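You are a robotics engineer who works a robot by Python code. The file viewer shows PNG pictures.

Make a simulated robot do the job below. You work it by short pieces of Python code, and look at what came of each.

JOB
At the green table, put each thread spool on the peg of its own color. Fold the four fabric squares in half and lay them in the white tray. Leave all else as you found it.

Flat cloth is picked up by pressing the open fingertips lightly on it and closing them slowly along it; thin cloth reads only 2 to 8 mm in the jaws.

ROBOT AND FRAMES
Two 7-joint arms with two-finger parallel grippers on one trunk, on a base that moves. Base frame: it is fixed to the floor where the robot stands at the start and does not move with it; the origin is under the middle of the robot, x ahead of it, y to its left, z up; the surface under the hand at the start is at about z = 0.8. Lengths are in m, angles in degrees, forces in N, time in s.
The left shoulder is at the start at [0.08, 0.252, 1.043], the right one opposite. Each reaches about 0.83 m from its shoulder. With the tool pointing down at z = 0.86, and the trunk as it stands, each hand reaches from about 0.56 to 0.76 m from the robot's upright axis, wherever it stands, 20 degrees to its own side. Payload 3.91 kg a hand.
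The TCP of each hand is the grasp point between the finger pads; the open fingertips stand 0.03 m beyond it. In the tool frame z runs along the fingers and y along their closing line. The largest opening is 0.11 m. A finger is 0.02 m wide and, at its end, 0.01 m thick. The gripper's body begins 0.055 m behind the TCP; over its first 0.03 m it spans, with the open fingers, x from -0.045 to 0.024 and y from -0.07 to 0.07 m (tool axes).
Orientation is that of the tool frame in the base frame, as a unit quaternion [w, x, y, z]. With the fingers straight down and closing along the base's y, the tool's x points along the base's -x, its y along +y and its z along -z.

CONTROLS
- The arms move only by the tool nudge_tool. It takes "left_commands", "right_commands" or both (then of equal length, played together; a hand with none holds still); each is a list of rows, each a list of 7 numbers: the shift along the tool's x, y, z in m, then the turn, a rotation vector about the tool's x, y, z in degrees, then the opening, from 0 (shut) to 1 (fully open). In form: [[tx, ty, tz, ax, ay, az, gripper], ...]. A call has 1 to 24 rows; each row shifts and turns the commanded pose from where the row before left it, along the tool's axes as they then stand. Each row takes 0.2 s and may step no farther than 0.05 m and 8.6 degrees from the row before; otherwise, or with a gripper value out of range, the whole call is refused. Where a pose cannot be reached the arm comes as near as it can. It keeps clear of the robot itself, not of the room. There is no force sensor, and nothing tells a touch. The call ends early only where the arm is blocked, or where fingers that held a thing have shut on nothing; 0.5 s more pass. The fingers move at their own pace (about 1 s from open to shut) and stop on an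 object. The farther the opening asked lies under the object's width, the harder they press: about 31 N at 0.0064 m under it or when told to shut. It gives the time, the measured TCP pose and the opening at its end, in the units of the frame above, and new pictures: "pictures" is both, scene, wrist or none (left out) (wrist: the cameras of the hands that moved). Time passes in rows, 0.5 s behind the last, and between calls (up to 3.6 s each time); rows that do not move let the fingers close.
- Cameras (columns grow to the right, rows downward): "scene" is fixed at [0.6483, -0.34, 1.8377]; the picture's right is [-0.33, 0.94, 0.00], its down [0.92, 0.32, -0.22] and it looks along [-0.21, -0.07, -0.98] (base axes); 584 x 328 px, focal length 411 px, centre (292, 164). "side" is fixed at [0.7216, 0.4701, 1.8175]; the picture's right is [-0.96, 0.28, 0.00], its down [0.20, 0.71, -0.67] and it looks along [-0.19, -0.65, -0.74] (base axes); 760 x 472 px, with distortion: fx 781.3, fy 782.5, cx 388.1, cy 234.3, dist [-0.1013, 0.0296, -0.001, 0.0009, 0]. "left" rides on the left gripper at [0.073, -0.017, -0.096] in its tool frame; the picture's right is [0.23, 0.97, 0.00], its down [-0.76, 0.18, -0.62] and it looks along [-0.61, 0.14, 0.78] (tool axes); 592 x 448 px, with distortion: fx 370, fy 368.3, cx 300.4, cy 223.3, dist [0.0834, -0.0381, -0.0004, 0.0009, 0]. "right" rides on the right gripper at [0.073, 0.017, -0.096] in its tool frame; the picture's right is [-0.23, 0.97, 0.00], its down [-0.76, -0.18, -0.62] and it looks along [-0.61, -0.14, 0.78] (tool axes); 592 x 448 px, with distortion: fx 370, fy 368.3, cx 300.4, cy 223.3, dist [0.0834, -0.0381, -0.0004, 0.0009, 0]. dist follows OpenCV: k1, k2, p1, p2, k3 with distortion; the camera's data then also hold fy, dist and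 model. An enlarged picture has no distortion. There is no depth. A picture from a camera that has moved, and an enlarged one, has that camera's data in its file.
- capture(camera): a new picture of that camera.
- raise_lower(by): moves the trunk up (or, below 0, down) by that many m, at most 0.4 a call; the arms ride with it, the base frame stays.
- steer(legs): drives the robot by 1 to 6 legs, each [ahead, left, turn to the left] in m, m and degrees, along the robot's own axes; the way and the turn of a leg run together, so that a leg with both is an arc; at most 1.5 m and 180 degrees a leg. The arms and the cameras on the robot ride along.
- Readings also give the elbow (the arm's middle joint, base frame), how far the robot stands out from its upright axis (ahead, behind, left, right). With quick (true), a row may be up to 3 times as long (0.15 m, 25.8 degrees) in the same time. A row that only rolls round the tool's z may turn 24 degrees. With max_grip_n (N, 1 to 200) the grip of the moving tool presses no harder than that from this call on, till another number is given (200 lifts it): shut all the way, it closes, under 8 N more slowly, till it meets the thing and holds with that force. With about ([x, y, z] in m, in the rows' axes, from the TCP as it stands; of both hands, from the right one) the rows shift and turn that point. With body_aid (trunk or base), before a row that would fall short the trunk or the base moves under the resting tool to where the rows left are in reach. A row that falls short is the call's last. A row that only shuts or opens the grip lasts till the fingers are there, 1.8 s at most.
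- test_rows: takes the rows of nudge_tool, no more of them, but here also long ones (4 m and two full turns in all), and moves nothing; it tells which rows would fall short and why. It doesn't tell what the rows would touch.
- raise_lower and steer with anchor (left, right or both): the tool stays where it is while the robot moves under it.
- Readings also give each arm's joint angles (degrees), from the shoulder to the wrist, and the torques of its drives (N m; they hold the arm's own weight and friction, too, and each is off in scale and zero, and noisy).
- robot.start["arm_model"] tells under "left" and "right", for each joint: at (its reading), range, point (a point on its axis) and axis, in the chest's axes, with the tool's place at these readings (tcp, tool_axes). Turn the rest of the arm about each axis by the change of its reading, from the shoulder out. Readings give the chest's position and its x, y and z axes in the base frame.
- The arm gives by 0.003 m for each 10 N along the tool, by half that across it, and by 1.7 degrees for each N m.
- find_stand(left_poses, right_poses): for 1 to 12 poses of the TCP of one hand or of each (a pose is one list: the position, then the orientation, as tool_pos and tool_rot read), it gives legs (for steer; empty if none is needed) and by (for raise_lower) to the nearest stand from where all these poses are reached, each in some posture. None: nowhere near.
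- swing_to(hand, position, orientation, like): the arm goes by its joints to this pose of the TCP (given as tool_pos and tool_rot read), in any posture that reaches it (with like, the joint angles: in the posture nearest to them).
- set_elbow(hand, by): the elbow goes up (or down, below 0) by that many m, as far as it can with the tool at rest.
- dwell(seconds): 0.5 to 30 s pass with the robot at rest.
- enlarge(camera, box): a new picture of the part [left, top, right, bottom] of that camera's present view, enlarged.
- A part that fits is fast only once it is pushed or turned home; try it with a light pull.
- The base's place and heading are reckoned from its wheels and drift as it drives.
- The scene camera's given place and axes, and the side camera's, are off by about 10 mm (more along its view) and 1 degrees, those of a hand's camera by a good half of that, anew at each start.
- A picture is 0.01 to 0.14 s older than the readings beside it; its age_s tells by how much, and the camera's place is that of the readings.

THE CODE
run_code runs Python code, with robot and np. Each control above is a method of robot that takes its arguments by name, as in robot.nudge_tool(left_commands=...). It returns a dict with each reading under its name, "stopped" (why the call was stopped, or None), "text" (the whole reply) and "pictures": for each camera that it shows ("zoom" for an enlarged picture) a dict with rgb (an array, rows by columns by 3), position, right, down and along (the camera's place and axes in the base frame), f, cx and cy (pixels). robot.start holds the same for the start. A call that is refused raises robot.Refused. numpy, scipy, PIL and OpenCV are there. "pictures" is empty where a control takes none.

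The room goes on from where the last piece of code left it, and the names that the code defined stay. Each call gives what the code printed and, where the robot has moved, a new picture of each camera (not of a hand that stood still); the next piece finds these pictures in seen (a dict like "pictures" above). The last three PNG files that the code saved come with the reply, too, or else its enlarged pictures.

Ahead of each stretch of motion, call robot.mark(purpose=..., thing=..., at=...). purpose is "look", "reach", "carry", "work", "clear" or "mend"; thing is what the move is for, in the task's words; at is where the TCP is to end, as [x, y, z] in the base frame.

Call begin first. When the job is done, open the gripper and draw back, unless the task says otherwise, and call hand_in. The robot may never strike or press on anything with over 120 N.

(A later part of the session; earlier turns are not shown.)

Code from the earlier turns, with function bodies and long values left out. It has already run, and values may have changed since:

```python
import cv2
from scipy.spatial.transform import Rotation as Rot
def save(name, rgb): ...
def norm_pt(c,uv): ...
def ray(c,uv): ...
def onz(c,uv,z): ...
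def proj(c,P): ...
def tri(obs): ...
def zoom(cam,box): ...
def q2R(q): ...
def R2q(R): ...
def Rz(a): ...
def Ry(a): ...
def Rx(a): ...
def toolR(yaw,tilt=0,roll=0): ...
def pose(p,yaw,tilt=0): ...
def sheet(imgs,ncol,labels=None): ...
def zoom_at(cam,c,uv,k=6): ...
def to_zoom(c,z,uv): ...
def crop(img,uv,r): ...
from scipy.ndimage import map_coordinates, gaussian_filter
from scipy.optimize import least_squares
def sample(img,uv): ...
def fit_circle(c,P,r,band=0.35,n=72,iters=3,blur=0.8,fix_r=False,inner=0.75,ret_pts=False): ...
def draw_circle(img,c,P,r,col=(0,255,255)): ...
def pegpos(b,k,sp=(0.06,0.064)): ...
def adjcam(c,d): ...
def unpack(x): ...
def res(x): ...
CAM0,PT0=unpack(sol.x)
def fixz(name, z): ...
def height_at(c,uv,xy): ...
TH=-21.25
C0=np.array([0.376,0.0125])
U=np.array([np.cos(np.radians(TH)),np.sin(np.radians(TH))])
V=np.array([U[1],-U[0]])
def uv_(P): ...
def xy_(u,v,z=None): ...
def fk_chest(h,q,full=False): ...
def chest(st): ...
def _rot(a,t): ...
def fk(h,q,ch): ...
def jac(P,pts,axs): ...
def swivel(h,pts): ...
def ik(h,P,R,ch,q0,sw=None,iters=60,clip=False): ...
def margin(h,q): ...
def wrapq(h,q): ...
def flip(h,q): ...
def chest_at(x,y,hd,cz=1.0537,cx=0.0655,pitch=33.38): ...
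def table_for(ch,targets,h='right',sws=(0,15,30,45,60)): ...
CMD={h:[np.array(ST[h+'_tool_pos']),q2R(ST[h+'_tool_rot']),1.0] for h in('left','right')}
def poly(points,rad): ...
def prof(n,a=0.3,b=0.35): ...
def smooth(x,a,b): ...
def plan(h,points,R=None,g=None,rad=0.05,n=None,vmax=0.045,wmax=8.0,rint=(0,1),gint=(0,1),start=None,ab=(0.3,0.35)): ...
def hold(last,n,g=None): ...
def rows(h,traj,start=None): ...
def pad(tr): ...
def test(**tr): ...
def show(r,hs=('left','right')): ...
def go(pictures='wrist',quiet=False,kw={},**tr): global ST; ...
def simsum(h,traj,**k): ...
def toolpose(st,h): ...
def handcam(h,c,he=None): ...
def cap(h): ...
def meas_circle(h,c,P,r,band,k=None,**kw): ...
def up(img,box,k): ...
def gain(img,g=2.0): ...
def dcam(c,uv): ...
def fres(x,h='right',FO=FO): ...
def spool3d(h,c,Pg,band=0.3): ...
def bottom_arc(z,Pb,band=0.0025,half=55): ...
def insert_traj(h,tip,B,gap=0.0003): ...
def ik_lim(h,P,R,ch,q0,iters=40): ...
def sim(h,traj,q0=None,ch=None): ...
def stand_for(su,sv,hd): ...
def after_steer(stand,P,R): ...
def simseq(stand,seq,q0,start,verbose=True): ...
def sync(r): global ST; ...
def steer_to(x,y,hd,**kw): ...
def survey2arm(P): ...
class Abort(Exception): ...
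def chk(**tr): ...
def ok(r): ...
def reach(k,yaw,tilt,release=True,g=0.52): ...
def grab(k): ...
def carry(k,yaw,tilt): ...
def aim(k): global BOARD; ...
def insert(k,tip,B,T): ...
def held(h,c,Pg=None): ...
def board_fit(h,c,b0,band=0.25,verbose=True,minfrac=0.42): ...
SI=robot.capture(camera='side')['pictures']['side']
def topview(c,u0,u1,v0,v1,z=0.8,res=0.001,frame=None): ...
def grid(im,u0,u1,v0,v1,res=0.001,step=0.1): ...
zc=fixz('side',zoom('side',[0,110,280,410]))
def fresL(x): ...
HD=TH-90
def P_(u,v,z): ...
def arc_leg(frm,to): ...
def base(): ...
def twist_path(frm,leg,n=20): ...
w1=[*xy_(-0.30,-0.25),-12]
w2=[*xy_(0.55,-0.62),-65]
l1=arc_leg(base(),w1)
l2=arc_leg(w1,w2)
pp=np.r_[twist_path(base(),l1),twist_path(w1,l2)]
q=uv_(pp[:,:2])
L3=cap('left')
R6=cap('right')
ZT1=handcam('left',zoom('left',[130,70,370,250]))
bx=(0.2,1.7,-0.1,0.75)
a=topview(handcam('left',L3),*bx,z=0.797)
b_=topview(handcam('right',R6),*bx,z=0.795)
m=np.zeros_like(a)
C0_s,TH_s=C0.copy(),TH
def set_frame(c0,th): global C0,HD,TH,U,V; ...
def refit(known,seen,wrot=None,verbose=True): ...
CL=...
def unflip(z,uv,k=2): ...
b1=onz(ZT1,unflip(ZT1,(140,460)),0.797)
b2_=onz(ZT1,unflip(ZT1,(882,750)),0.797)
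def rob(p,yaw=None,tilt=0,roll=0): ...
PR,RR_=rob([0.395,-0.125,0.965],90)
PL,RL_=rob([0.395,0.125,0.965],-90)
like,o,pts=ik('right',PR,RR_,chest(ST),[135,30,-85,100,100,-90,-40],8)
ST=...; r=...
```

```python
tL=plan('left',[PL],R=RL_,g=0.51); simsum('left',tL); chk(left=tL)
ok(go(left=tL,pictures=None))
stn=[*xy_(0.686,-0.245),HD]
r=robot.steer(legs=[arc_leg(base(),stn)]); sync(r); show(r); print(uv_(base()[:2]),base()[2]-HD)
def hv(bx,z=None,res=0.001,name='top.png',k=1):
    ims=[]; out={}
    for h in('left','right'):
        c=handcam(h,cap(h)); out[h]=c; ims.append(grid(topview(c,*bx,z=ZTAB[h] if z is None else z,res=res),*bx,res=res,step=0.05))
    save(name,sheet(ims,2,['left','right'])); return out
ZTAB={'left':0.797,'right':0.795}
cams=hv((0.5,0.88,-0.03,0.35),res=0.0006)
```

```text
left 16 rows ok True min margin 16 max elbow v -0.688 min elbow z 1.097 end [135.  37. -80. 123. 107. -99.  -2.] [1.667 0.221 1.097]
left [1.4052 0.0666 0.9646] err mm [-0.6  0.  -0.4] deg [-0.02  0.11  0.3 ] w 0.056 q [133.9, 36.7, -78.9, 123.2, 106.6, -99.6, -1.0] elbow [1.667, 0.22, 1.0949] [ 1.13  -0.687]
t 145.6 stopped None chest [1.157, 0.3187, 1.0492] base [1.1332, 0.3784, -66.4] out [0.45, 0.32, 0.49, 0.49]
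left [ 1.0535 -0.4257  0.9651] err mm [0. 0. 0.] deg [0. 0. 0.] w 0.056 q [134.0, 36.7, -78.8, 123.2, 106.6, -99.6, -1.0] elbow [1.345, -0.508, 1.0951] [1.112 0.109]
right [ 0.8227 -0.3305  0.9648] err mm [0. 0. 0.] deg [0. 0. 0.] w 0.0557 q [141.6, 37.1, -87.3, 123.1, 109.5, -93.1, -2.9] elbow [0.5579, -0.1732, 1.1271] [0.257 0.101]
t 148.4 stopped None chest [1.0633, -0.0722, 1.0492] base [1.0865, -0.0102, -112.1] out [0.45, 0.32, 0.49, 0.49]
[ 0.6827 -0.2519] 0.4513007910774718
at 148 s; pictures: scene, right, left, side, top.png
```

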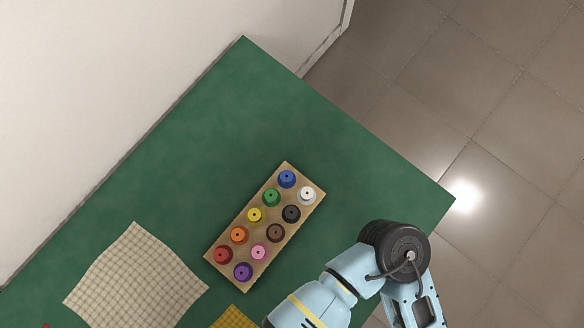

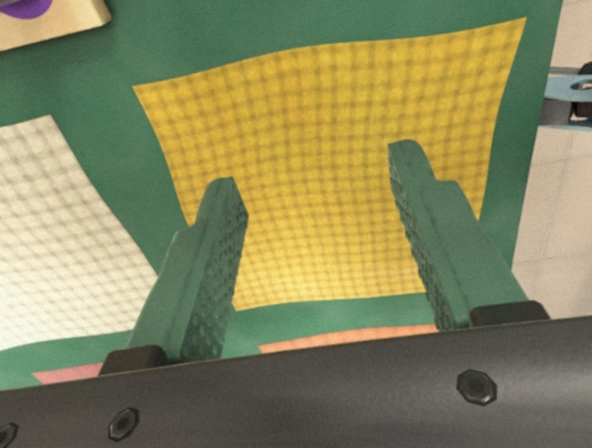

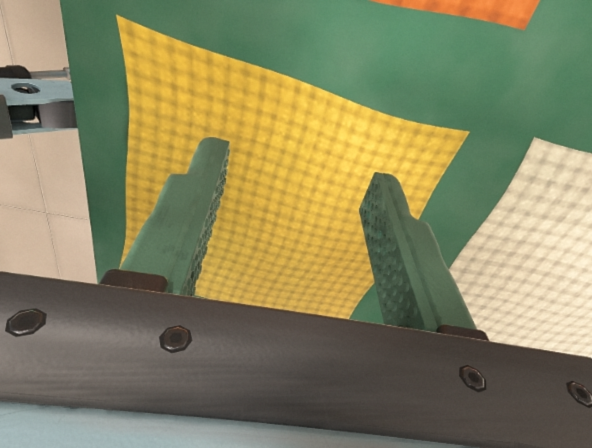

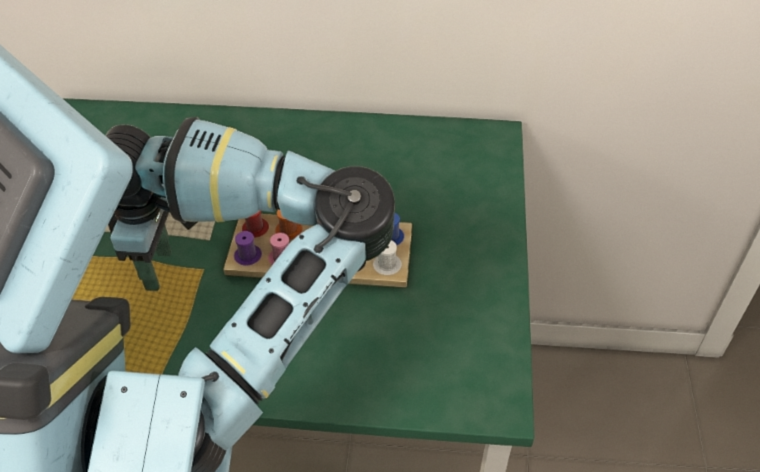

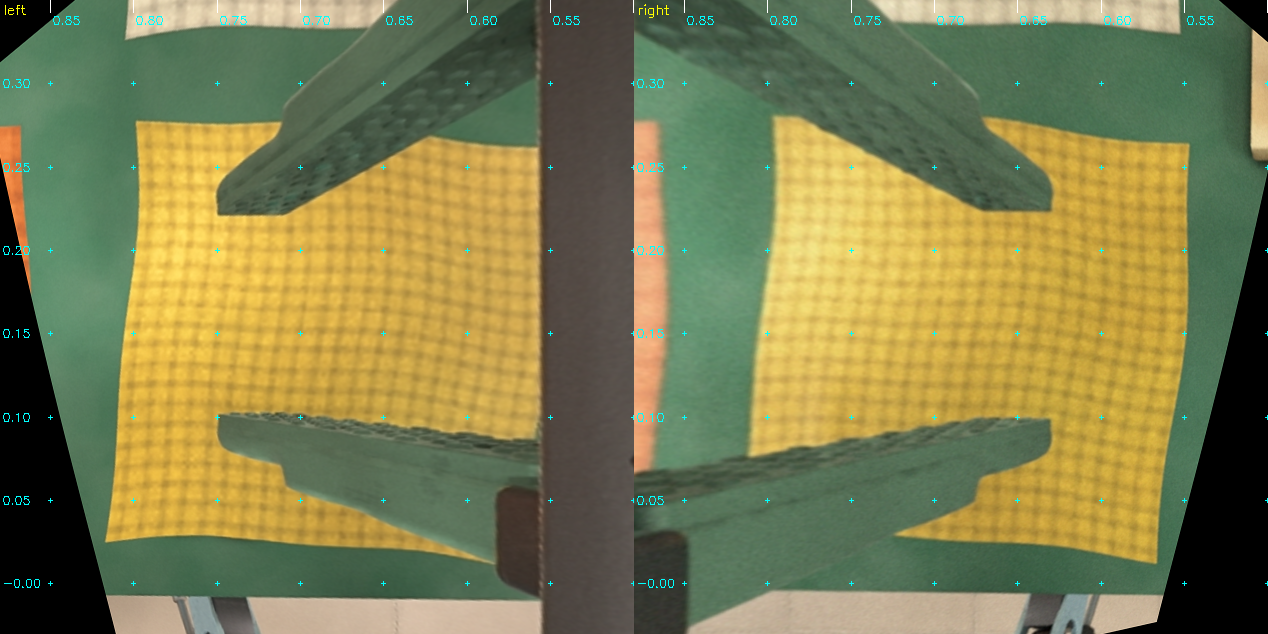

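```python
def corner_fit(c,P,d1,d2,L=0.018,w=0.004):
    """corner of a flat cloth at height P[2]; d1,d2 rough directions of its edges"""
    img=gaussian_filter(np.sqrt(c['rgb'].astype(np.float32)),(0.7,0.7,0)); P=np.array(P,float); ds=[np.r_[d1[:2],0]/np.linalg.norm(d1[:2]),np.r_[d2[:2],0]/np.linalg.norm(d2[:2])]
    for it in range(3):
        lines=[]
        for d in ds:
            nrm=np.array([-d[1],d[0],0]); a=np.linspace(0.004,L,15); s=np.linspace(-w,w,65)
            pts=P+a[:,None,None]*d+s[None,:,None]*nrm; v=sample(img,proj(c,pts.reshape(-1,3)).reshape(15,65,2))
            ch=v[...,0]-v[...,1]+0.3*v[...,0]     # the table is green
            g=np.abs(np.nan_to_num(np.gradient(ch,axis=1))); g=gaussian_filter(g,(0.5,1.5)); o=s[g.argmax(1)]
            k=least_squares(lambda k:(k[0]+k[1]*a-o)*1000,[np.median(o),0],loss='cauchy',f_scale=0.2).x
            lines.append((P+k[0]*nrm,(d+k[1]*nrm)/np.linalg.norm(d+k[1]*nrm)))
        t=np.linalg.solve(np.c_[lines[0][1][:2],-lines[1][1][:2]],(lines[1][0]-lines[0][0])[:2]); P=lines[0][0]+t[0]*lines[0][1]; ds=[lines[0][1],lines[1][1]]; w=max(w*0.6,0.0025)
    return P
def cdirs(i,Uv,Vv): # corners: 0 near right, 1 near left, 2 far left, 3 far right
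    return [(Uv,Vv),(-Uv,Vv),(-Uv,-Vv),(Uv,-Vv)][i]
Us=np.array([np.cos(np.radians(TH_s)),np.sin(np.radians(TH_s))]); Vs=np.array([Us[1],-Us[0]])
for k in ('yellow','cream'):
    out=[]
    for i in range(4):
        P=corner_fit(zc,np.r_[C0_s+CL[k][i,0]*Us+CL[k][i,1]*Vs,0.801],*cdirs(i,Us,Vs),L=0.025,w=0.006); out.append([(P[:2]-C0_s)@Us,(P[:2]-C0_s)@Vs])
    CL[k]=np.array(out); print(k,CL[k].round(4).tolist(),np.linalg.norm(CL[k]-np.roll(CL[k],1,0),axis=1))
def hand_corner(h,c,Pg,i):
    z=handcam(h,zoom_at(h,c,proj(handcam(h,c),Pg)[0],3.5)); P=corner_fit(z,Pg,*cdirs(i,U,V),w=0.005); return P,z
cl,cr=cap('left'),cap('right'); CO={}; ims=[]
for h,c,i,uv in (('left',cl,1,(116,14)),('left',cl,2,(469,131)),('right',cr,3,(133,86)),('right',cr,0,(527,16))):
    P,z=hand_corner(h,c,onz(handcam(h,c),uv,ZTAB[h]+0.001),i); CO[i]=P; u_=proj(z,P)[0]; im=z['rgb'].copy(); cv2.circle(im,(int(u_[0]),int(u_[1])),2,(255,0,0),-1); ims.append(crop(im,u_,130)); print(i,uv_(P))
save('a.png',sheet(ims,4))
for h,c,(i,j) in (('left',cl,(1,2)),('right',cr,(0,3))):
    Lm=np.linalg.norm(CO[i]-CO[j]); Lt=np.linalg.norm(CL['yellow'][i]-CL['yellow'][j]); cz=handcam(h,c)['position'][2]
    print(h,Lm,Lt,'table z',cz-(cz-CO[i][2])*Lt/Lm-0.001)
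print(ST['left_joint torques'],ST['right_joint torques'])
```

```text
yellow [[0.5679, 0.0157], [0.8174, 0.029], [0.8025, 0.2812], [0.5522, 0.269]] [0.2538 0.2499 0.2526 0.2506]
cream [[0.5587, 0.3343], [0.8093, 0.3298], [0.8119, 0.5853], [0.5613, 0.5871]] [0.2528 0.2506 0.2556 0.2506]
1 [0.8173 0.0255]
2 [0.7991 0.2775]
3 [0.547  0.2635]
0 [0.5665 0.0121]
left 0.25264793360314836 0.2526463299161068 table z 0.7970016763137887
right 0.25214039594185644 0.25375288690218084 table z 0.7933607161349437
[14.75, -0.25, 7.62, -1.84, 0.06, 0.12, 0.1] [15.69, -1.36, 5.54, -3.63, 0.16, -0.06, 0.04]
at 148 s; pictures: a.png
```

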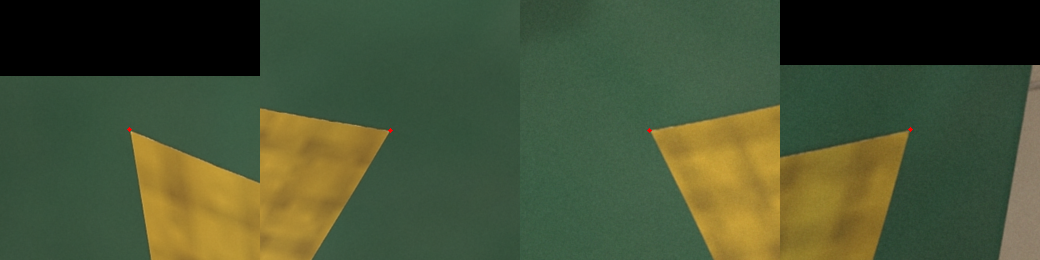

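```python
ZTAB={'left':0.797,'right':0.794}
def pinch_points(CO,inset=0.024):
    ml=(CO[1]+CO[2])/2; mr=(CO[0]+CO[3])/2; e=(ml-mr)[:2]; e/=np.linalg.norm(e); yaw=np.degrees(np.arctan2(e[1],e[0]))
    return {'left':ml[:2]-inset*e,'right':mr[:2]+inset*e},{'left':toolR(yaw-180),'right':toolR(yaw)},e
def both(fn):
    n=max(len(fn(h,None)) for h in('left','right')); return {h:fn(h,n) for h in('left','right')}
def press(name,CO,over=0.0015,g=0.52):
    PP,RP,e=pinch_points(CO); tr={}
    def f(h,n): 
        zc_=ZTAB[h]+0.03
        return plan(h,[[*PP[h],zc_+0.06],[*PP[h],zc_+0.005]],R=RP[h],g=g,rad=0.04,rint=(0,0.7),n=n,vmax=0.035,ab=(0.3,0.4))
    tr=both(f)
    for h in tr:
        zc_=ZTAB[h]+0.03; tr[h]+=[[np.r_[PP[h],zc_+d],RP[h],g] for d in (0.0015,-over)]; simsum(h,tr[h])
    chk(**tr); robot.mark(purpose='reach',thing=name+' fabric square',at=list(map(float,tr['right'][-1][0])))
    r=go(**tr); ok(r); print(r['left_joint torques'],r['right_joint torques'])
press('yellow',CO)
zl=zoom('left',[170,80,450,292]); zr=zoom('right',[170,80,450,292]); save('a.png',sheet([zl['rgb'],zr['rgb']],2))
```

```text
left 8 rows ok True min margin 16 max elbow v 0.126 min elbow z 1.021 end [120.  33. -91. 124.  86. -89.  -2.] [ 1.319 -0.516  1.021]
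right 8 rows ok True min margin 17 max elbow v 0.125 min elbow z 1.057 end [ 128.   33. -100.  127.   89.  -82.    6.] [ 0.566 -0.203  1.057]
left [ 1.0261 -0.4206  0.8304] err mm [ 0.  -0.1  4.9] deg [ 0.22 -0.05 -0.1 ] w 0.056 q [120.6, 32.6, -90.1, 123.5, 87.2, -90.0, -2.5] elbow [1.319, -0.5162, 1.022] [1.091 0.126]
right [ 0.8422 -0.3324  0.8281] err mm [-0.2 -0.2  5.6] deg [0.14 0.09 0.01] w 0.0555 q [128.7, 33.2, -99.2, 126.2, 89.7, -82.6, 5.9] elbow [0.5659, -0.2028, 1.0591] [0.276 0.126]
t 150.2 stopped None chest [1.0636, -0.0711, 1.0491] base [1.0863, -0.0105, -112.2] out [0.46, 0.32, 0.46, 0.48]
[10.89, -1.68, 4.14, 0.26, -0.06, 0.45, 0.09] [11.24, -1.07, 2.85, -1.06, 0.17, 0.49, 0.13]
at 150 s; pictures: scene, right, left, side, a.png
```

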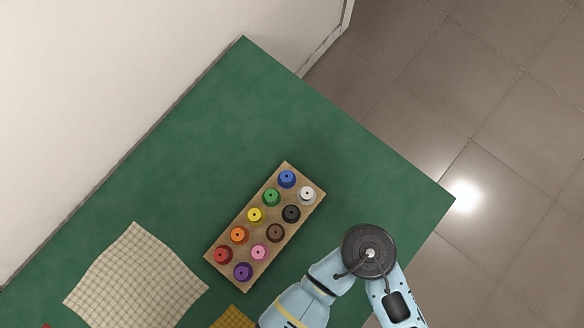

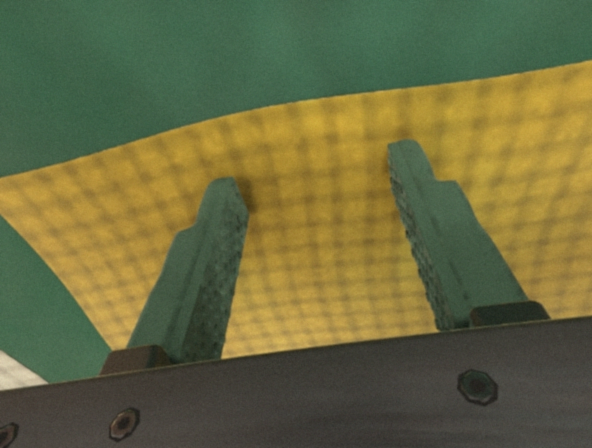

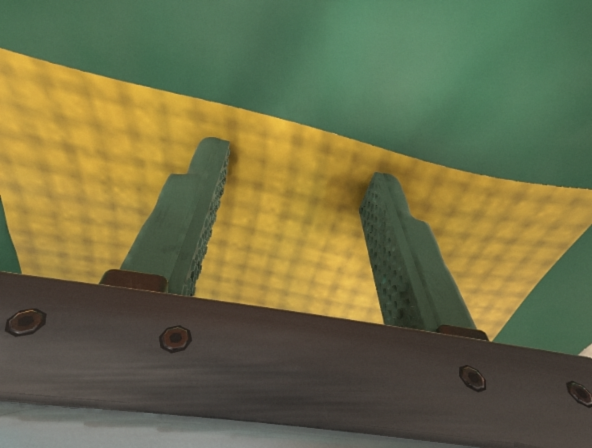

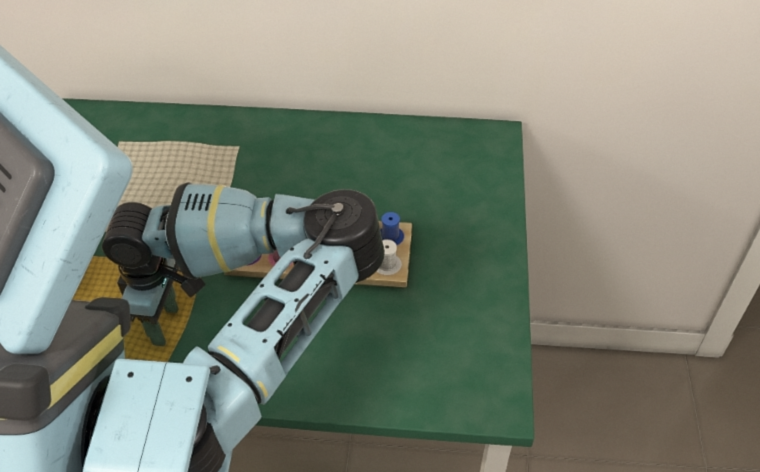

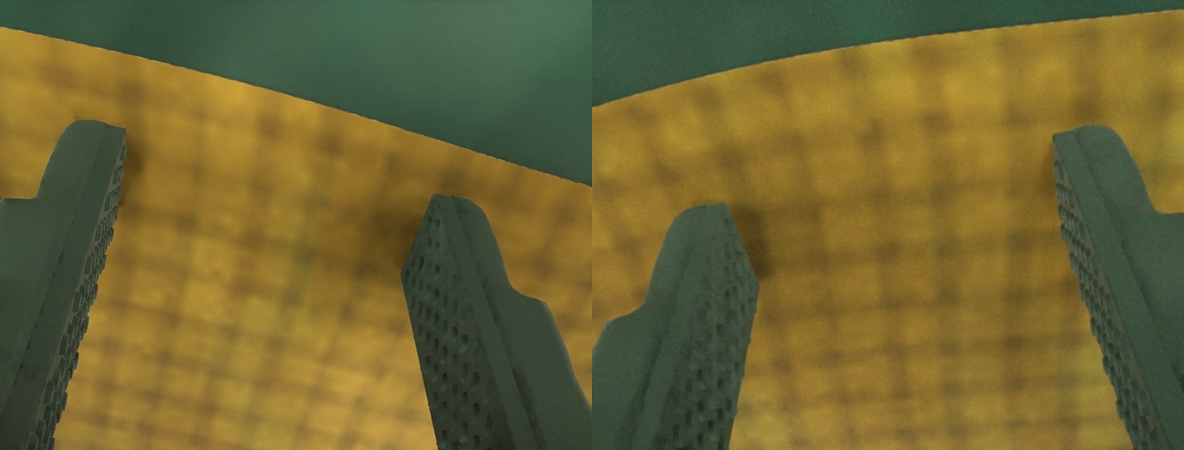

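```python
def pinch(name,give=0.0025):
    tr={}
    for h in('left','right'):
        p,R,g=CMD[h]; p=p.copy(); p[2]=ST[h+'_tool_pos'][2]-give
        ws=list(np.arange(g*0.11-0.0045,0.011,-0.0050))+[0.006,0,0]
        tr[h]=[[p,R,w/0.11] for w in ws]
    robot.mark(purpose='work',thing='pinch the midline of the %s fabric square to fold it'%name,at=list(map(float,tr['right'][-1][0])))
    r=go(**tr); ok(r); print(r['left_joint torques'],r['right_joint torques'])
pinch('yellow')
zl=zoom('left',[130,60,470,318]); zr=zoom('right',[130,60,470,318]); save('a.png',sheet([zl['rgb'],zr['rgb']],2))
save('b.png',zoom_at('side',SI,(150,330),4)['rgb'])
```

```text
STOPPED t: 154.1
left_tool_pos: [1.0257, -0.4201, 0.8307]
left_tool_rot: [0.0, 0.974, -0.226, 0.001]
left_width: 0.002
left_joint angles: [120.7, 32.5, -90.0, 123.9, 87.0, -90.2, -2.3]
left_joint torques: [15.74, -0.97, 7.3, 0.14, 0.01, 0.01, -0.01]
left_elbow: [1.3179, -0.5168, 1.022]
right_tool_pos: [0.8423, -0.3325, 0.8283]
right_tool_rot: [0.001, 0.222, 0.975, 0.0]
right_width: 0.0062
right_joint angles: [128.6, 33.5, -98.9, 126.6, 89.6, -82.4, 6.1]
right_joint torques: [15.59, -0.53, 5.41, -1.29, 0.12, 0.04, 0.09]
right_elbow: [0.565, -0.2019, 1.0579]
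left joints allow a turn about the tool's z of: [170.0, -170.0]
right joints allow a turn about the tool's z of: [160.0, -170.0]
trunk travel left (down, up): [-0.299, 0.216]
robot x, y, heading: [1.0863, -0.0105, -112.2]
stands out: [0.46, 0.32, 0.46, 0.48]
chest position: [1.0633, -0.0721, 1.0485]
chest axes: [[-0.318, -0.769, -0.5545], [0.9241, -0.3821, 0.0], [-0.2119, -0.5125, 0.8322]]
stopped in row 10 (left hand): the held thing left the tool; the commanded pose is now the measured one
left [ 1.0257 -0.4201  0.8307] err mm [0. 0. 0.] deg [0. 0. 0.] w 0.002 q [120.7, 32.5, -90.0, 123.9, 87.0, -90.2, -2.3] elbow [1.3179, -0.5168, 1.022] [1.091 0.127]
right [ 0.8423 -0.3325  0.8283] err mm [0. 0. 0.] deg [0. 0. 0.] w 0.0062 q [128.6, 33.5, -98.9, 126.6, 89.6, -82.4, 6.1] elbow [0.565, -0.2019, 1.0579] [0.275 0.125]
t 154.1 stopped stopped in row 10 (left hand): the held thing left the tool; the commanded pose is now the measured one chest [1.0633, -0.0721, 1.0485] base [1.0863, -0.0105, -112.2] out [0.46, 0.32, 0.46, 0.48]
Traceback (most recent call last):
  File "code51", line 10, in <module>
    pinch('yellow')
    ~~~~~^^^^^^^^^^
  File "code51", line 9, in pinch
    r=go(**tr); ok(r); print(r['left_joint torques'],r['right_joint torques'])
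                ~~^^^
  File "code27", line 8, in ok
    if r['stopped']: raise Abort(r['stopped'])
                     ^^^^^^^^^^^^^^^^^^^^^^^^^
Abort: stopped in row 10 (left hand): the held thing left the tool; the commanded pose is now the measured one
at 154 s; pictures: scene, right, left, side
```

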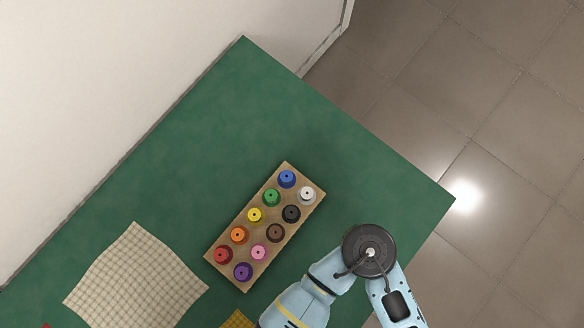

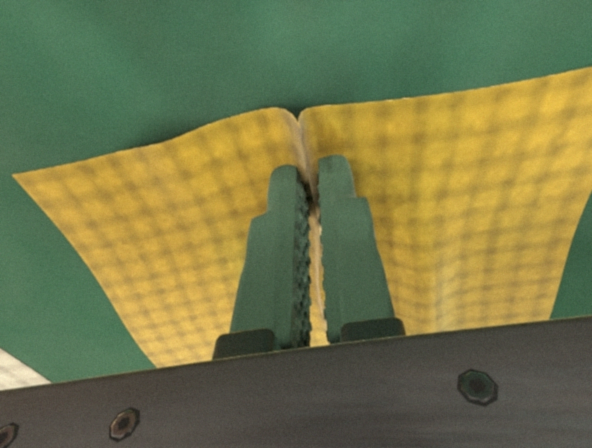

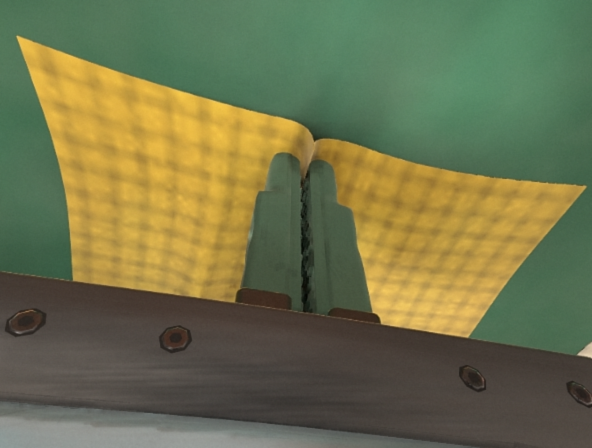

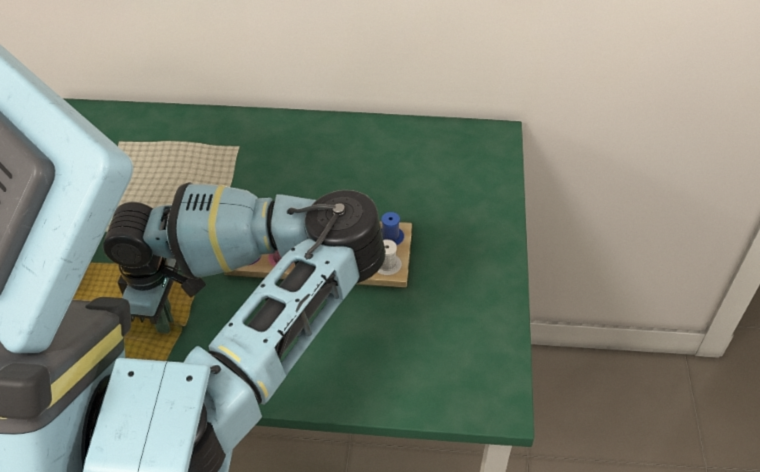

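```python
zl=zoom('left',[240,110,380,216]); zr=zoom('right',[240,100,380,206])
zl2=zoom('left',[240,200,380,306]); zr2=zoom('right',[240,200,380,306]); save('a.png',sheet([gain(z['rgb'],1.4) for z in (zl,zr,zl2,zr2)],2))
save('b.png',zoom_at('side',SI,(150,330),5)['rgb'])
cams=hv((0.5,0.88,-0.03,0.35),res=0.0006)
print(CMD['left'][2],CMD['right'][2])
```

```text
0.0 0.0
at 154 s; pictures: a.png, b.png, top.png
```

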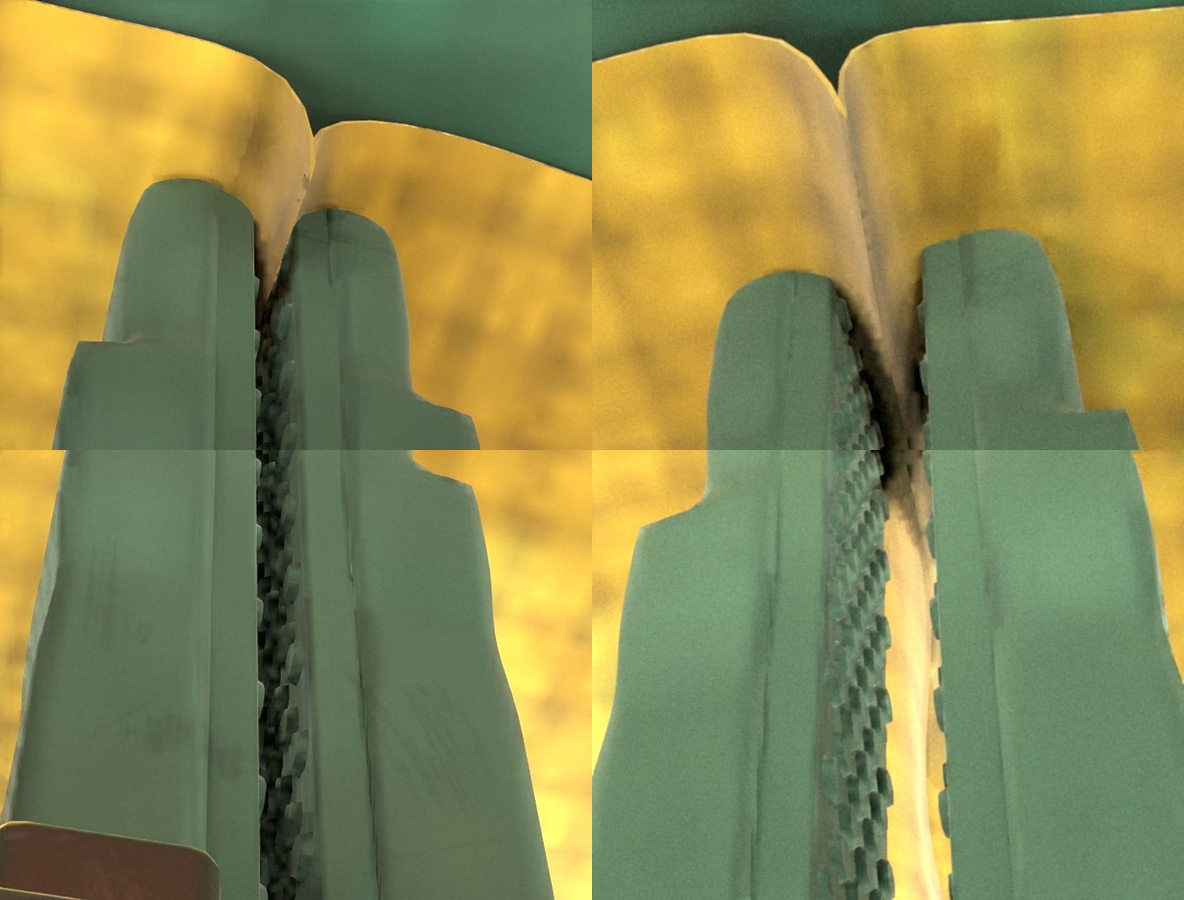

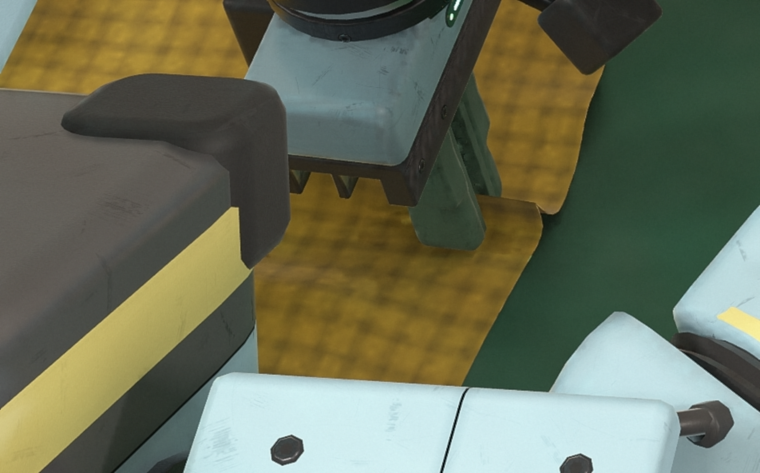

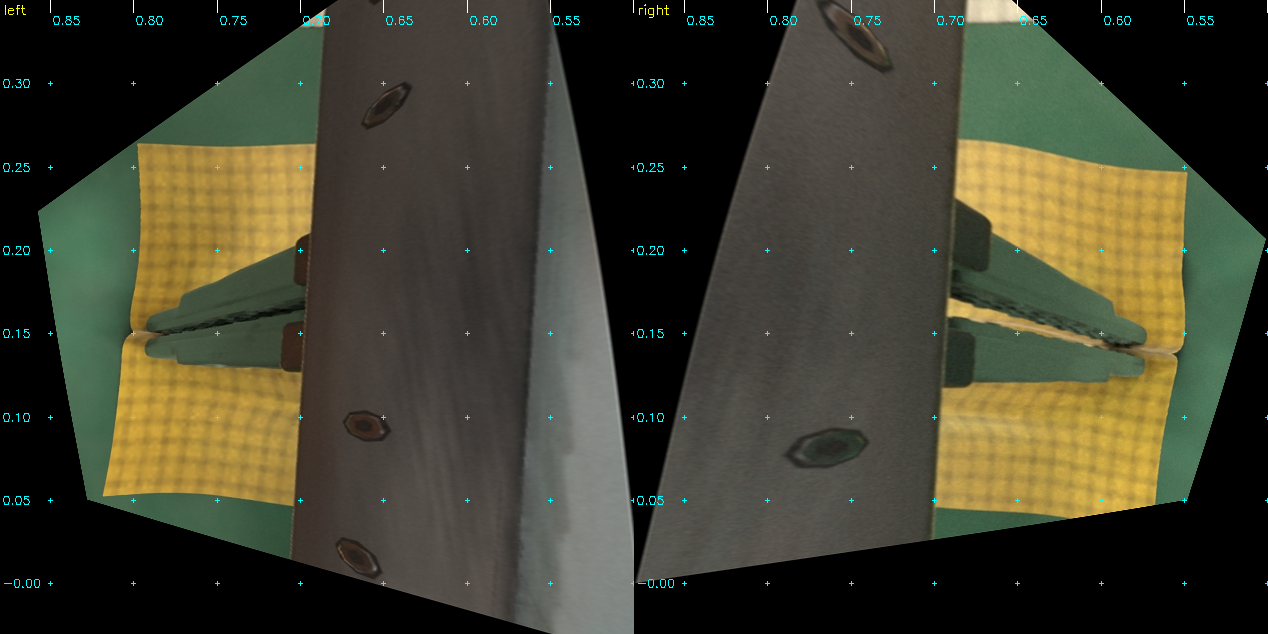

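```python
CMD['left'][2]=0.0; CMD['right'][2]=0.0
tr={}
for h in('left','right'):
    p,R,g=CMD[h]; tr[h]=hold(CMD[h],2,g=0.0)+plan(h,[p+[0,0,0.07]],n=7)
robot.mark(purpose='work',thing='fold the yellow fabric square in half by lifting its midline',at=list(map(float,CMD['right'][0]+[0,0,0.17])))
r=go(**tr)
save('b.png',zoom_at('side',SI,(150,310),3.5)['rgb'])
```

```text
left [ 1.0257 -0.4205  0.9004] err mm [ 0.  -0.4 -0.3] deg [0. 0. 0.] w 0.0018 q [126.8, 32.1, -83.2, 123.1, 96.8, -95.7, -2.2] elbow [1.3171, -0.516, 1.0571] [1.09  0.127]
right [ 0.8423 -0.3327  0.8986] err mm [ 0.  -0.2  0.3] deg [-0.11  0.03 -0.11] w 0.0019 q [135.4, 33.9, -92.4, 125.9, 100.2, -87.6, 4.9] elbow [0.566, -0.1952, 1.0949] [0.273 0.119]
t 156.8 stopped None chest [1.0632, -0.0722, 1.0484] base [1.0863, -0.0105, -112.2] out [0.46, 0.32, 0.47, 0.48]
at 157 s; pictures: scene, right, left, side, b.png
```

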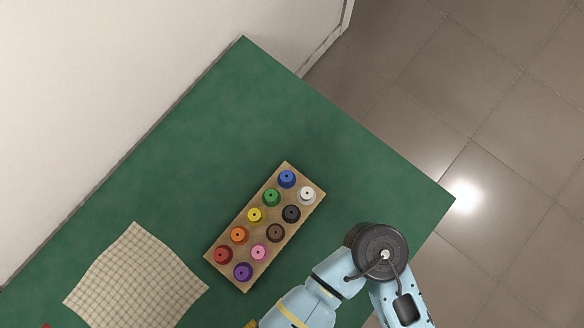

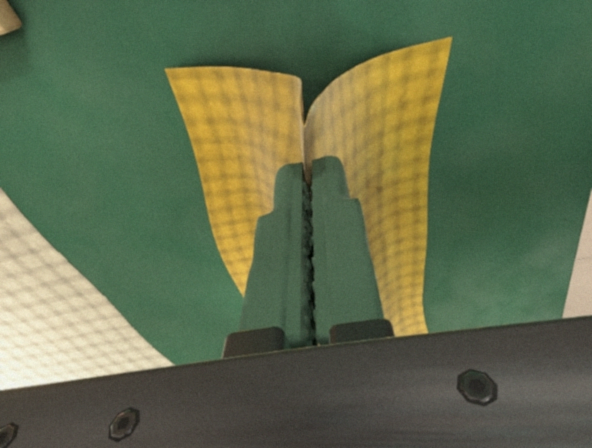

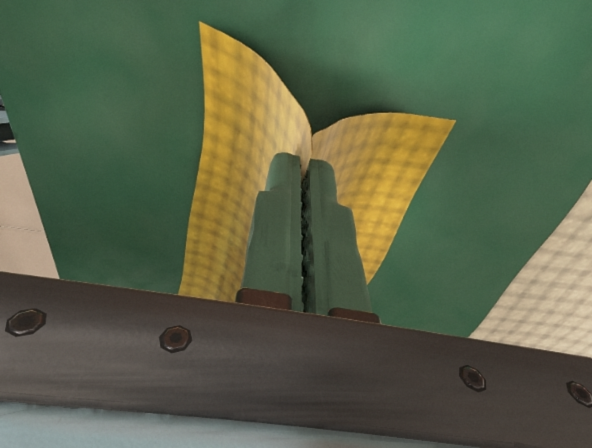

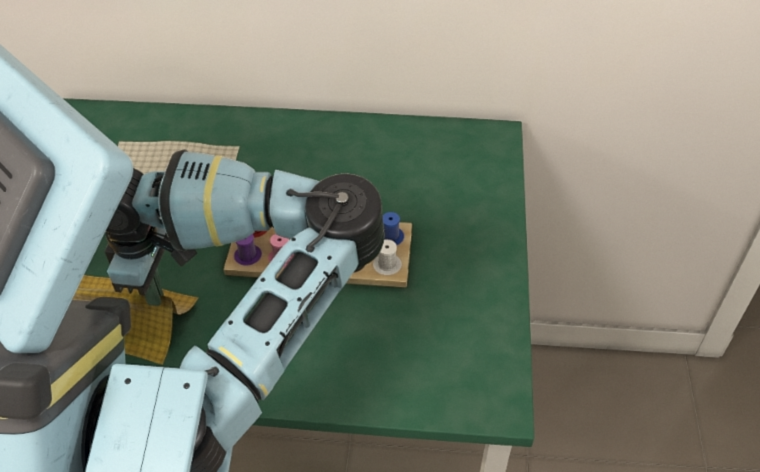

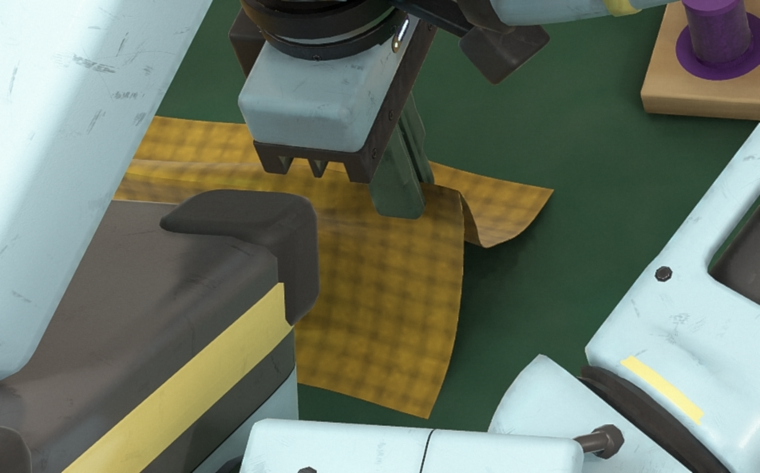

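```python
tr={h:plan(h,[CMD[h][0]+[0,0,0.105]],n=8) for h in('left','right')}
for h in tr: simsum(h,tr[h])
chk(**tr); r=go(**tr)
save('b.png',zoom_at('side',SI,(150,290),3.5)['rgb'])
```

```text
left 8 rows ok True min margin 11 max elbow v 0.127 min elbow z 1.060 end [ 137.   30.  -75.  117.  110. -104.   -3.] [ 1.31  -0.508  1.114]
right 8 rows ok True min margin 18 max elbow v 0.118 min elbow z 1.098 end [145.  33. -84. 119. 114. -96.   2.] [ 0.575 -0.184  1.148]
left [ 1.0253 -0.42    1.0055] err mm [-0.4  0.1 -0.2] deg [-0.11  0.03 -0.  ] w 0.0018 q [140.8, 30.9, -79.4, 116.5, 112.0, -100.3, -4.6] elbow [1.3151, -0.5041, 1.1299] [1.083 0.117]
right [ 0.8414 -0.3323  1.0026] err mm [-0.9  0.2 -0.7] deg [-0.09  0.14 -0.22] w 0.0019 q [145.4, 33.2, -84.2, 119.5, 114.5, -96.0, 2.0] elbow [0.574, -0.1838, 1.1482] [0.276 0.105]
t 158.7 stopped None chest [1.0632, -0.0724, 1.0476] base [1.0863, -0.0105, -112.2] out [0.46, 0.32, 0.46, 0.47]
at 159 s; pictures: scene, right, left, side, b.png
```

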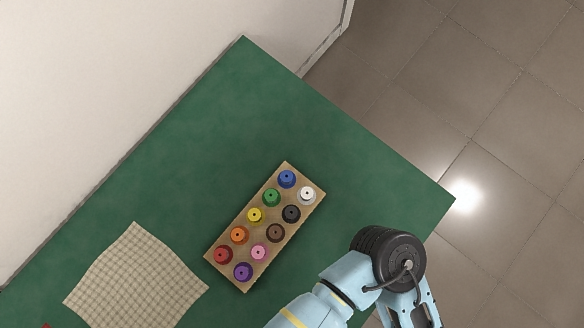

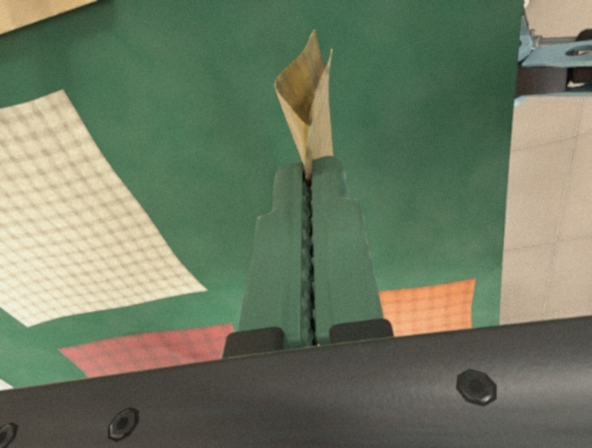

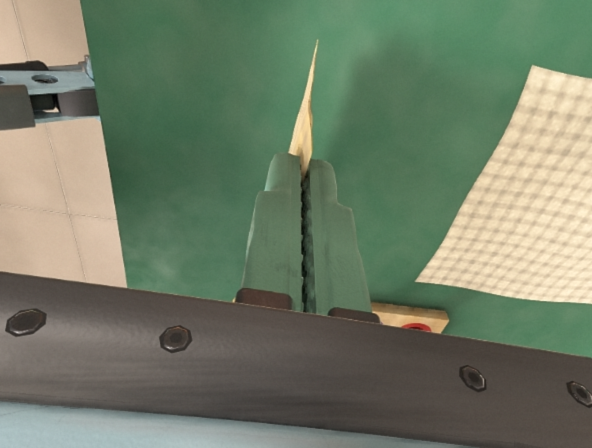

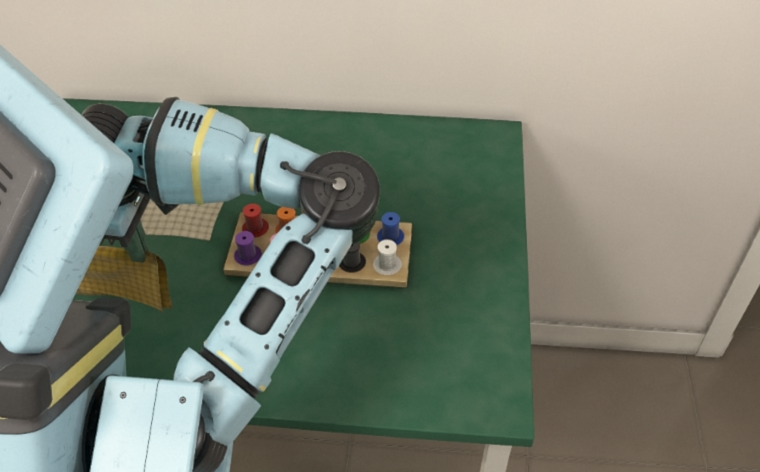

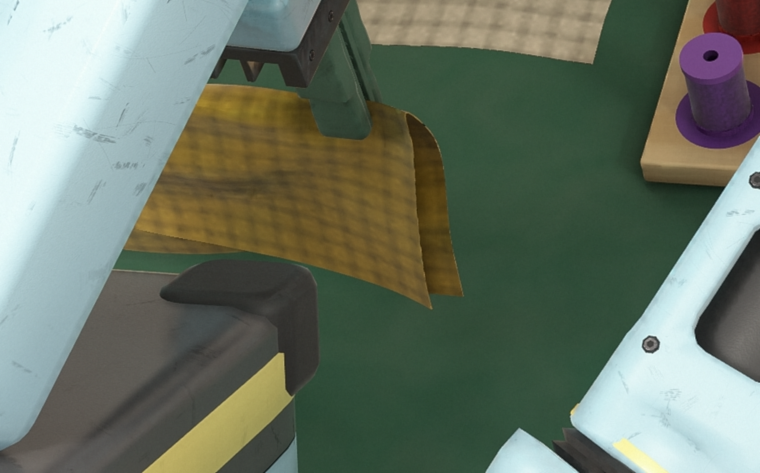

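```python
refit(CL['yellow'],np.array([CO[i] for i in range(4)]),wrot=0.7)
def survey_cam(c):
    """a fixed camera's data moved into the present (drifted) frame"""
    Rr=Rz(TH-TH_s); o=dict(c); p=np.array(c['position']); o['position']=np.r_[C0,-0.005]+Rr@(p-np.r_[C0_s,0])
    for k in('right','down','along'): o[k]=Rr@np.array(c[k])
    return o
zs=survey_cam(fixz('side',zoom_at('side',SI,(150,290),3.5))); cr=handcam('right',cap('right'))
for n,a,b in (('near half',(431,309),(332,48)),('far half',(463,296),(315,30)),('crest',(407,112),(308,124))):
    X,e=tri([(zs,a),(cr,b)]); print(n,uv_(X).round(4),'below the tips',round(ST['right_tool_pos'][2]-0.03-X[2],4),np.round(e,4))
print('tcp',uv_(ST['right_tool_pos']),uv_(ST['left_tool_pos']))
print('orange near right',uv_(onz(cr,(476,278),0.796)),'red',uv_(onz(cr,(59,348),0.796)))
mid=uv_((CMD['left'][0]+CMD['right'][0])/2); rb=uv_(base()[:2]); print(mid,rb)
TRAY=dict(u0=1.155,u1=1.477,v0=0.108,v1=0.428)
stn=[*xy_(rb[0]+1.316-mid[0],-0.26),base()[2]]
robot.mark(purpose='carry',thing='folded yellow fabric square to the white tray',at=list(map(float,P_(1.215,0.25,0.84))))
r=robot.steer(legs=[arc_leg(base(),stn)]); sync(r); show(r); print(uv_(base()[:2]),base()[2]-HD)
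cams=hv((1.1,1.53,0.0,0.5),z=0.836,res=0.0007)
```

```text
frame [0.3616 0.0279] -22.97 shift mm [2.5 4.1] resid mm [ 0.3  1.3 -1.6  0.2 -0.3 -0.4  1.5 -1.1]
near half [0.5691 0.1263] below the tips 0.1127 [0.0009 0.0009]
far half [0.5566 0.1333] below the tips 0.1107 [0.0003 0.0003]
crest [0.5558 0.1381] below the tips -0.0101 [0.0007 0.0007]
tcp [0.5823 0.1444] [0.7859 0.1534]
orange near right [0.87   0.0269] red [0.8563 0.5747]
[0.6848 0.1488] [ 0.6822 -0.2475]
left [ 1.6097 -0.6571  1.0052] err mm [0. 0. 0.] deg [0. 0. 0.] w 0.0018 q [140.7, 30.9, -79.4, 116.6, 111.9, -100.3, -4.6] elbow [1.8989, -0.7419, 1.1301] [1.716 0.109]
right [ 1.4259 -0.5686  1.0027] err mm [0. 0. 0.] deg [0. 0. 0.] w 0.0019 q [145.4, 33.2, -84.2, 119.5, 114.5, -96.0, 2.0] elbow [1.16, -0.4203, 1.1481] [0.91  0.101]
t 165.2 stopped None chest [1.6483, -0.3093, 1.0478] base [1.6772, -0.2483, -112.5] out [0.46, 0.32, 0.46, 0.47]
[ 1.3191 -0.2592] 0.4726873868314101
at 165 s; pictures: scene, right, left, side, top.png
```

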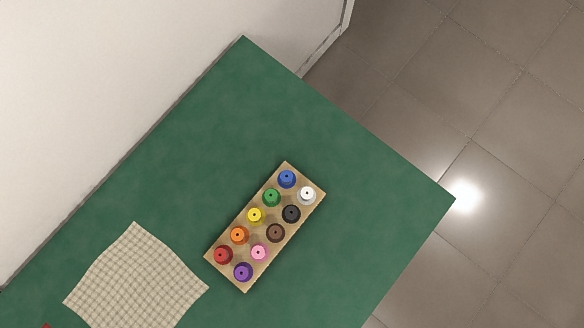

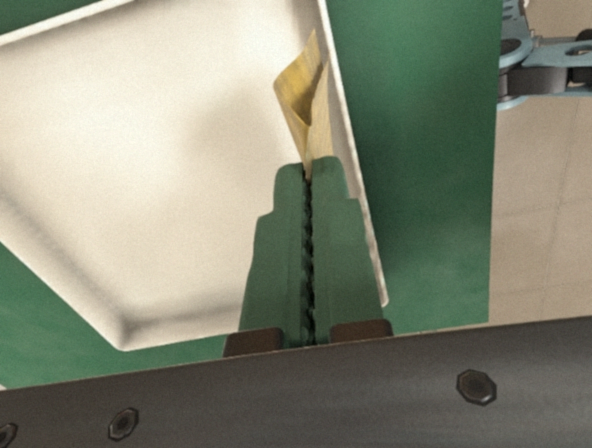

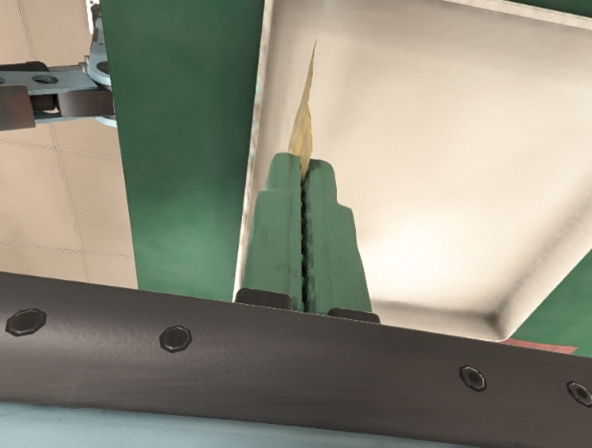

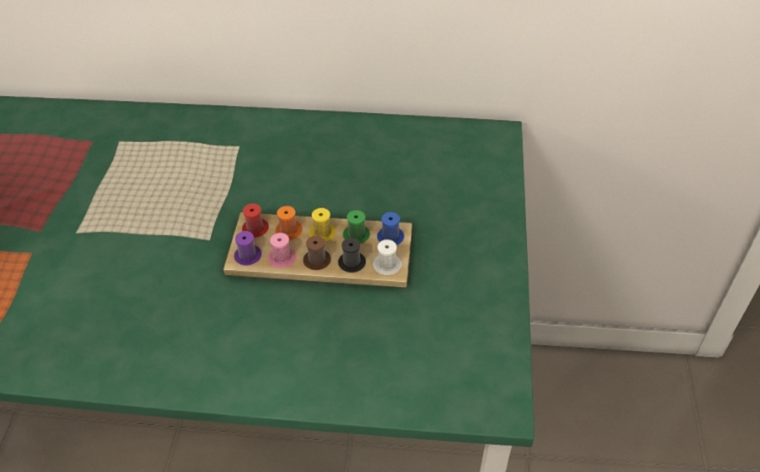

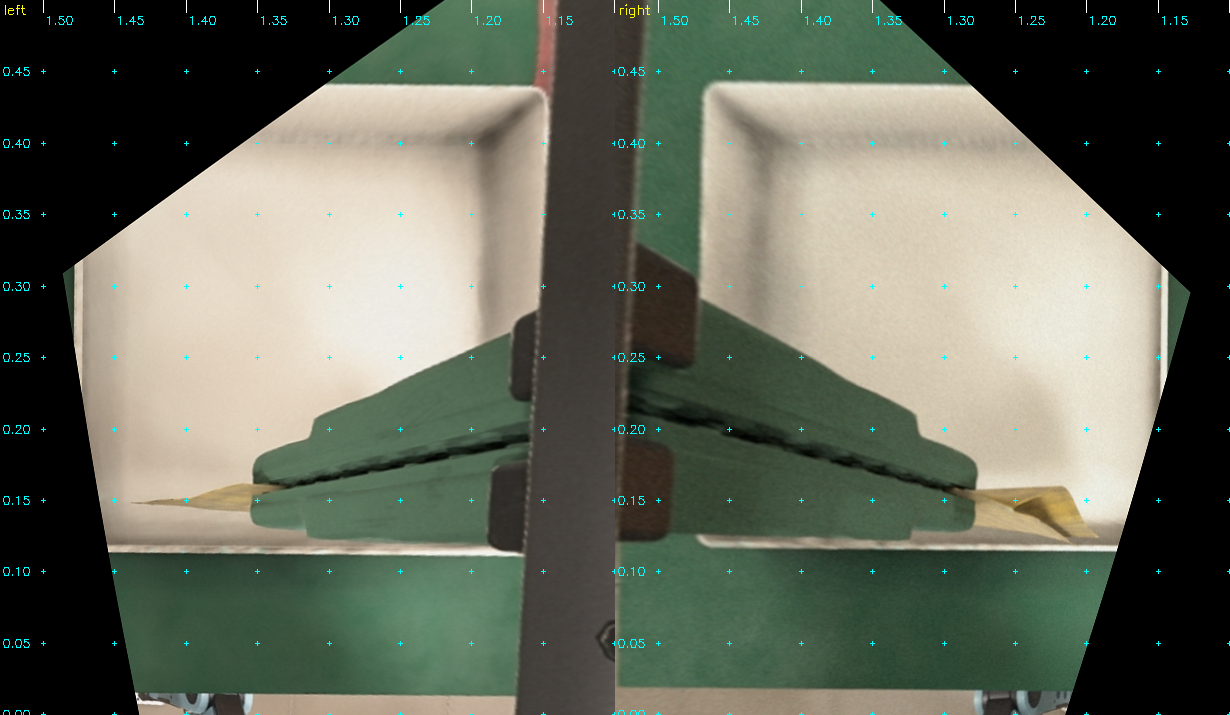

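```python
TRAY=dict(u0=1.148,u1=1.473,v0=0.119,v1=0.442)
def Raxis(ax,deg): return Rot.from_rotvec(np.r_[ax[:2],0]*np.radians(deg)).as_matrix()
def lay_traj(uc,v_edge,sgn,hpile=0.0,alpha=28,hend=0.018,L=0.112,vmax=0.022):
    """sweep in the direction sgn*V; the free edges come to lie at v_edge"""
    sep=np.linalg.norm((CMD['left'][0]-CMD['right'][0])[:2]); out={}
    sR=1 if (Raxis(U,10)@[0,0,-1])[:2]@(sgn*V)<0 else -1     # the fingers trail behind the wrist
    k=L/0.112
    way=[(0.005,0.135*k),(0.020,0.108*k),(0.052*k,0.078*k),(0.086*k,0.042*k),(L-0.004,hend)]
    def f(h,n):
        s=1 if h=='left' else -1; zf=ZTAB[h]+0.005+hpile; p0,R0,g=CMD[h]; tip0=p0+0.03*R0[:,2]
        pts=[P_(uc+s*sep/2,v_edge+sgn*a,zf+b) for a,b in way]
        Rend=Raxis(U,sR*alpha)@toolR(TH-180 if h=='left' else TH)
        t=plan(h,pts,R=Rend,start=[tip0,R0,g],rad=0.03,rint=(0.1,0.9),n=n,vmax=vmax,ab=(0.2,0.3))
        return [[P-0.03*R[:,2],R,g] for P,R,g in t]
    return both(f)
tr=lay_traj(1.3105,0.145,+1)
for h in tr: simsum(h,tr[h]); print(np.array([[*uv_(p+0.03*R[:,2]),(p+0.03*R[:,2])[2]-ZTAB[h]-0.005] for p,R,g in tr[h]]).round(3).tolist(), tr[h][-1][1][:2,2]@V)
print(test(**tr))
```

```text
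left 12 rows ok True min margin 10 max elbow v 0.149 min elbow z 1.024 end [ 122.   17.  -90.   71.  111. -105.  -34.] [ 1.814 -0.75   1.024]
[[1.416, 0.145, 0.167], [1.414, 0.148, 0.151], [1.413, 0.153, 0.132], [1.412, 0.162, 0.115], [1.412, 0.175, 0.099], [1.412, 0.189, 0.086], [1.412, 0.203, 0.072], [1.412, 0.217, 0.057], [1.412, 0.23, 0.043], [1.412, 0.242, 0.03], [1.412, 0.25, 0.021], [1.412, 0.253, 0.018]] -0.46947156278589075
right 12 rows ok True min margin 13 max elbow v 0.150 min elbow z 1.034 end [ 124.   20.  -95.   73.  114. -102.  -35.] [ 1.205 -0.493  1.034]
[[1.212, 0.136, 0.168], [1.21, 0.143, 0.153], [1.209, 0.151, 0.134], [1.209, 0.16, 0.117], [1.209, 0.173, 0.101], [1.209, 0.188, 0.087], [1.209, 0.202, 0.072], [1.209, 0.216, 0.058], [1.209, 0.23, 0.043], [1.209, 0.242, 0.03], [1.209, 0.25, 0.021], [1.209, 0.253, 0.018]] -0.46947156278589064
every row is in reach
at 165 s; pictures: scene, side
```

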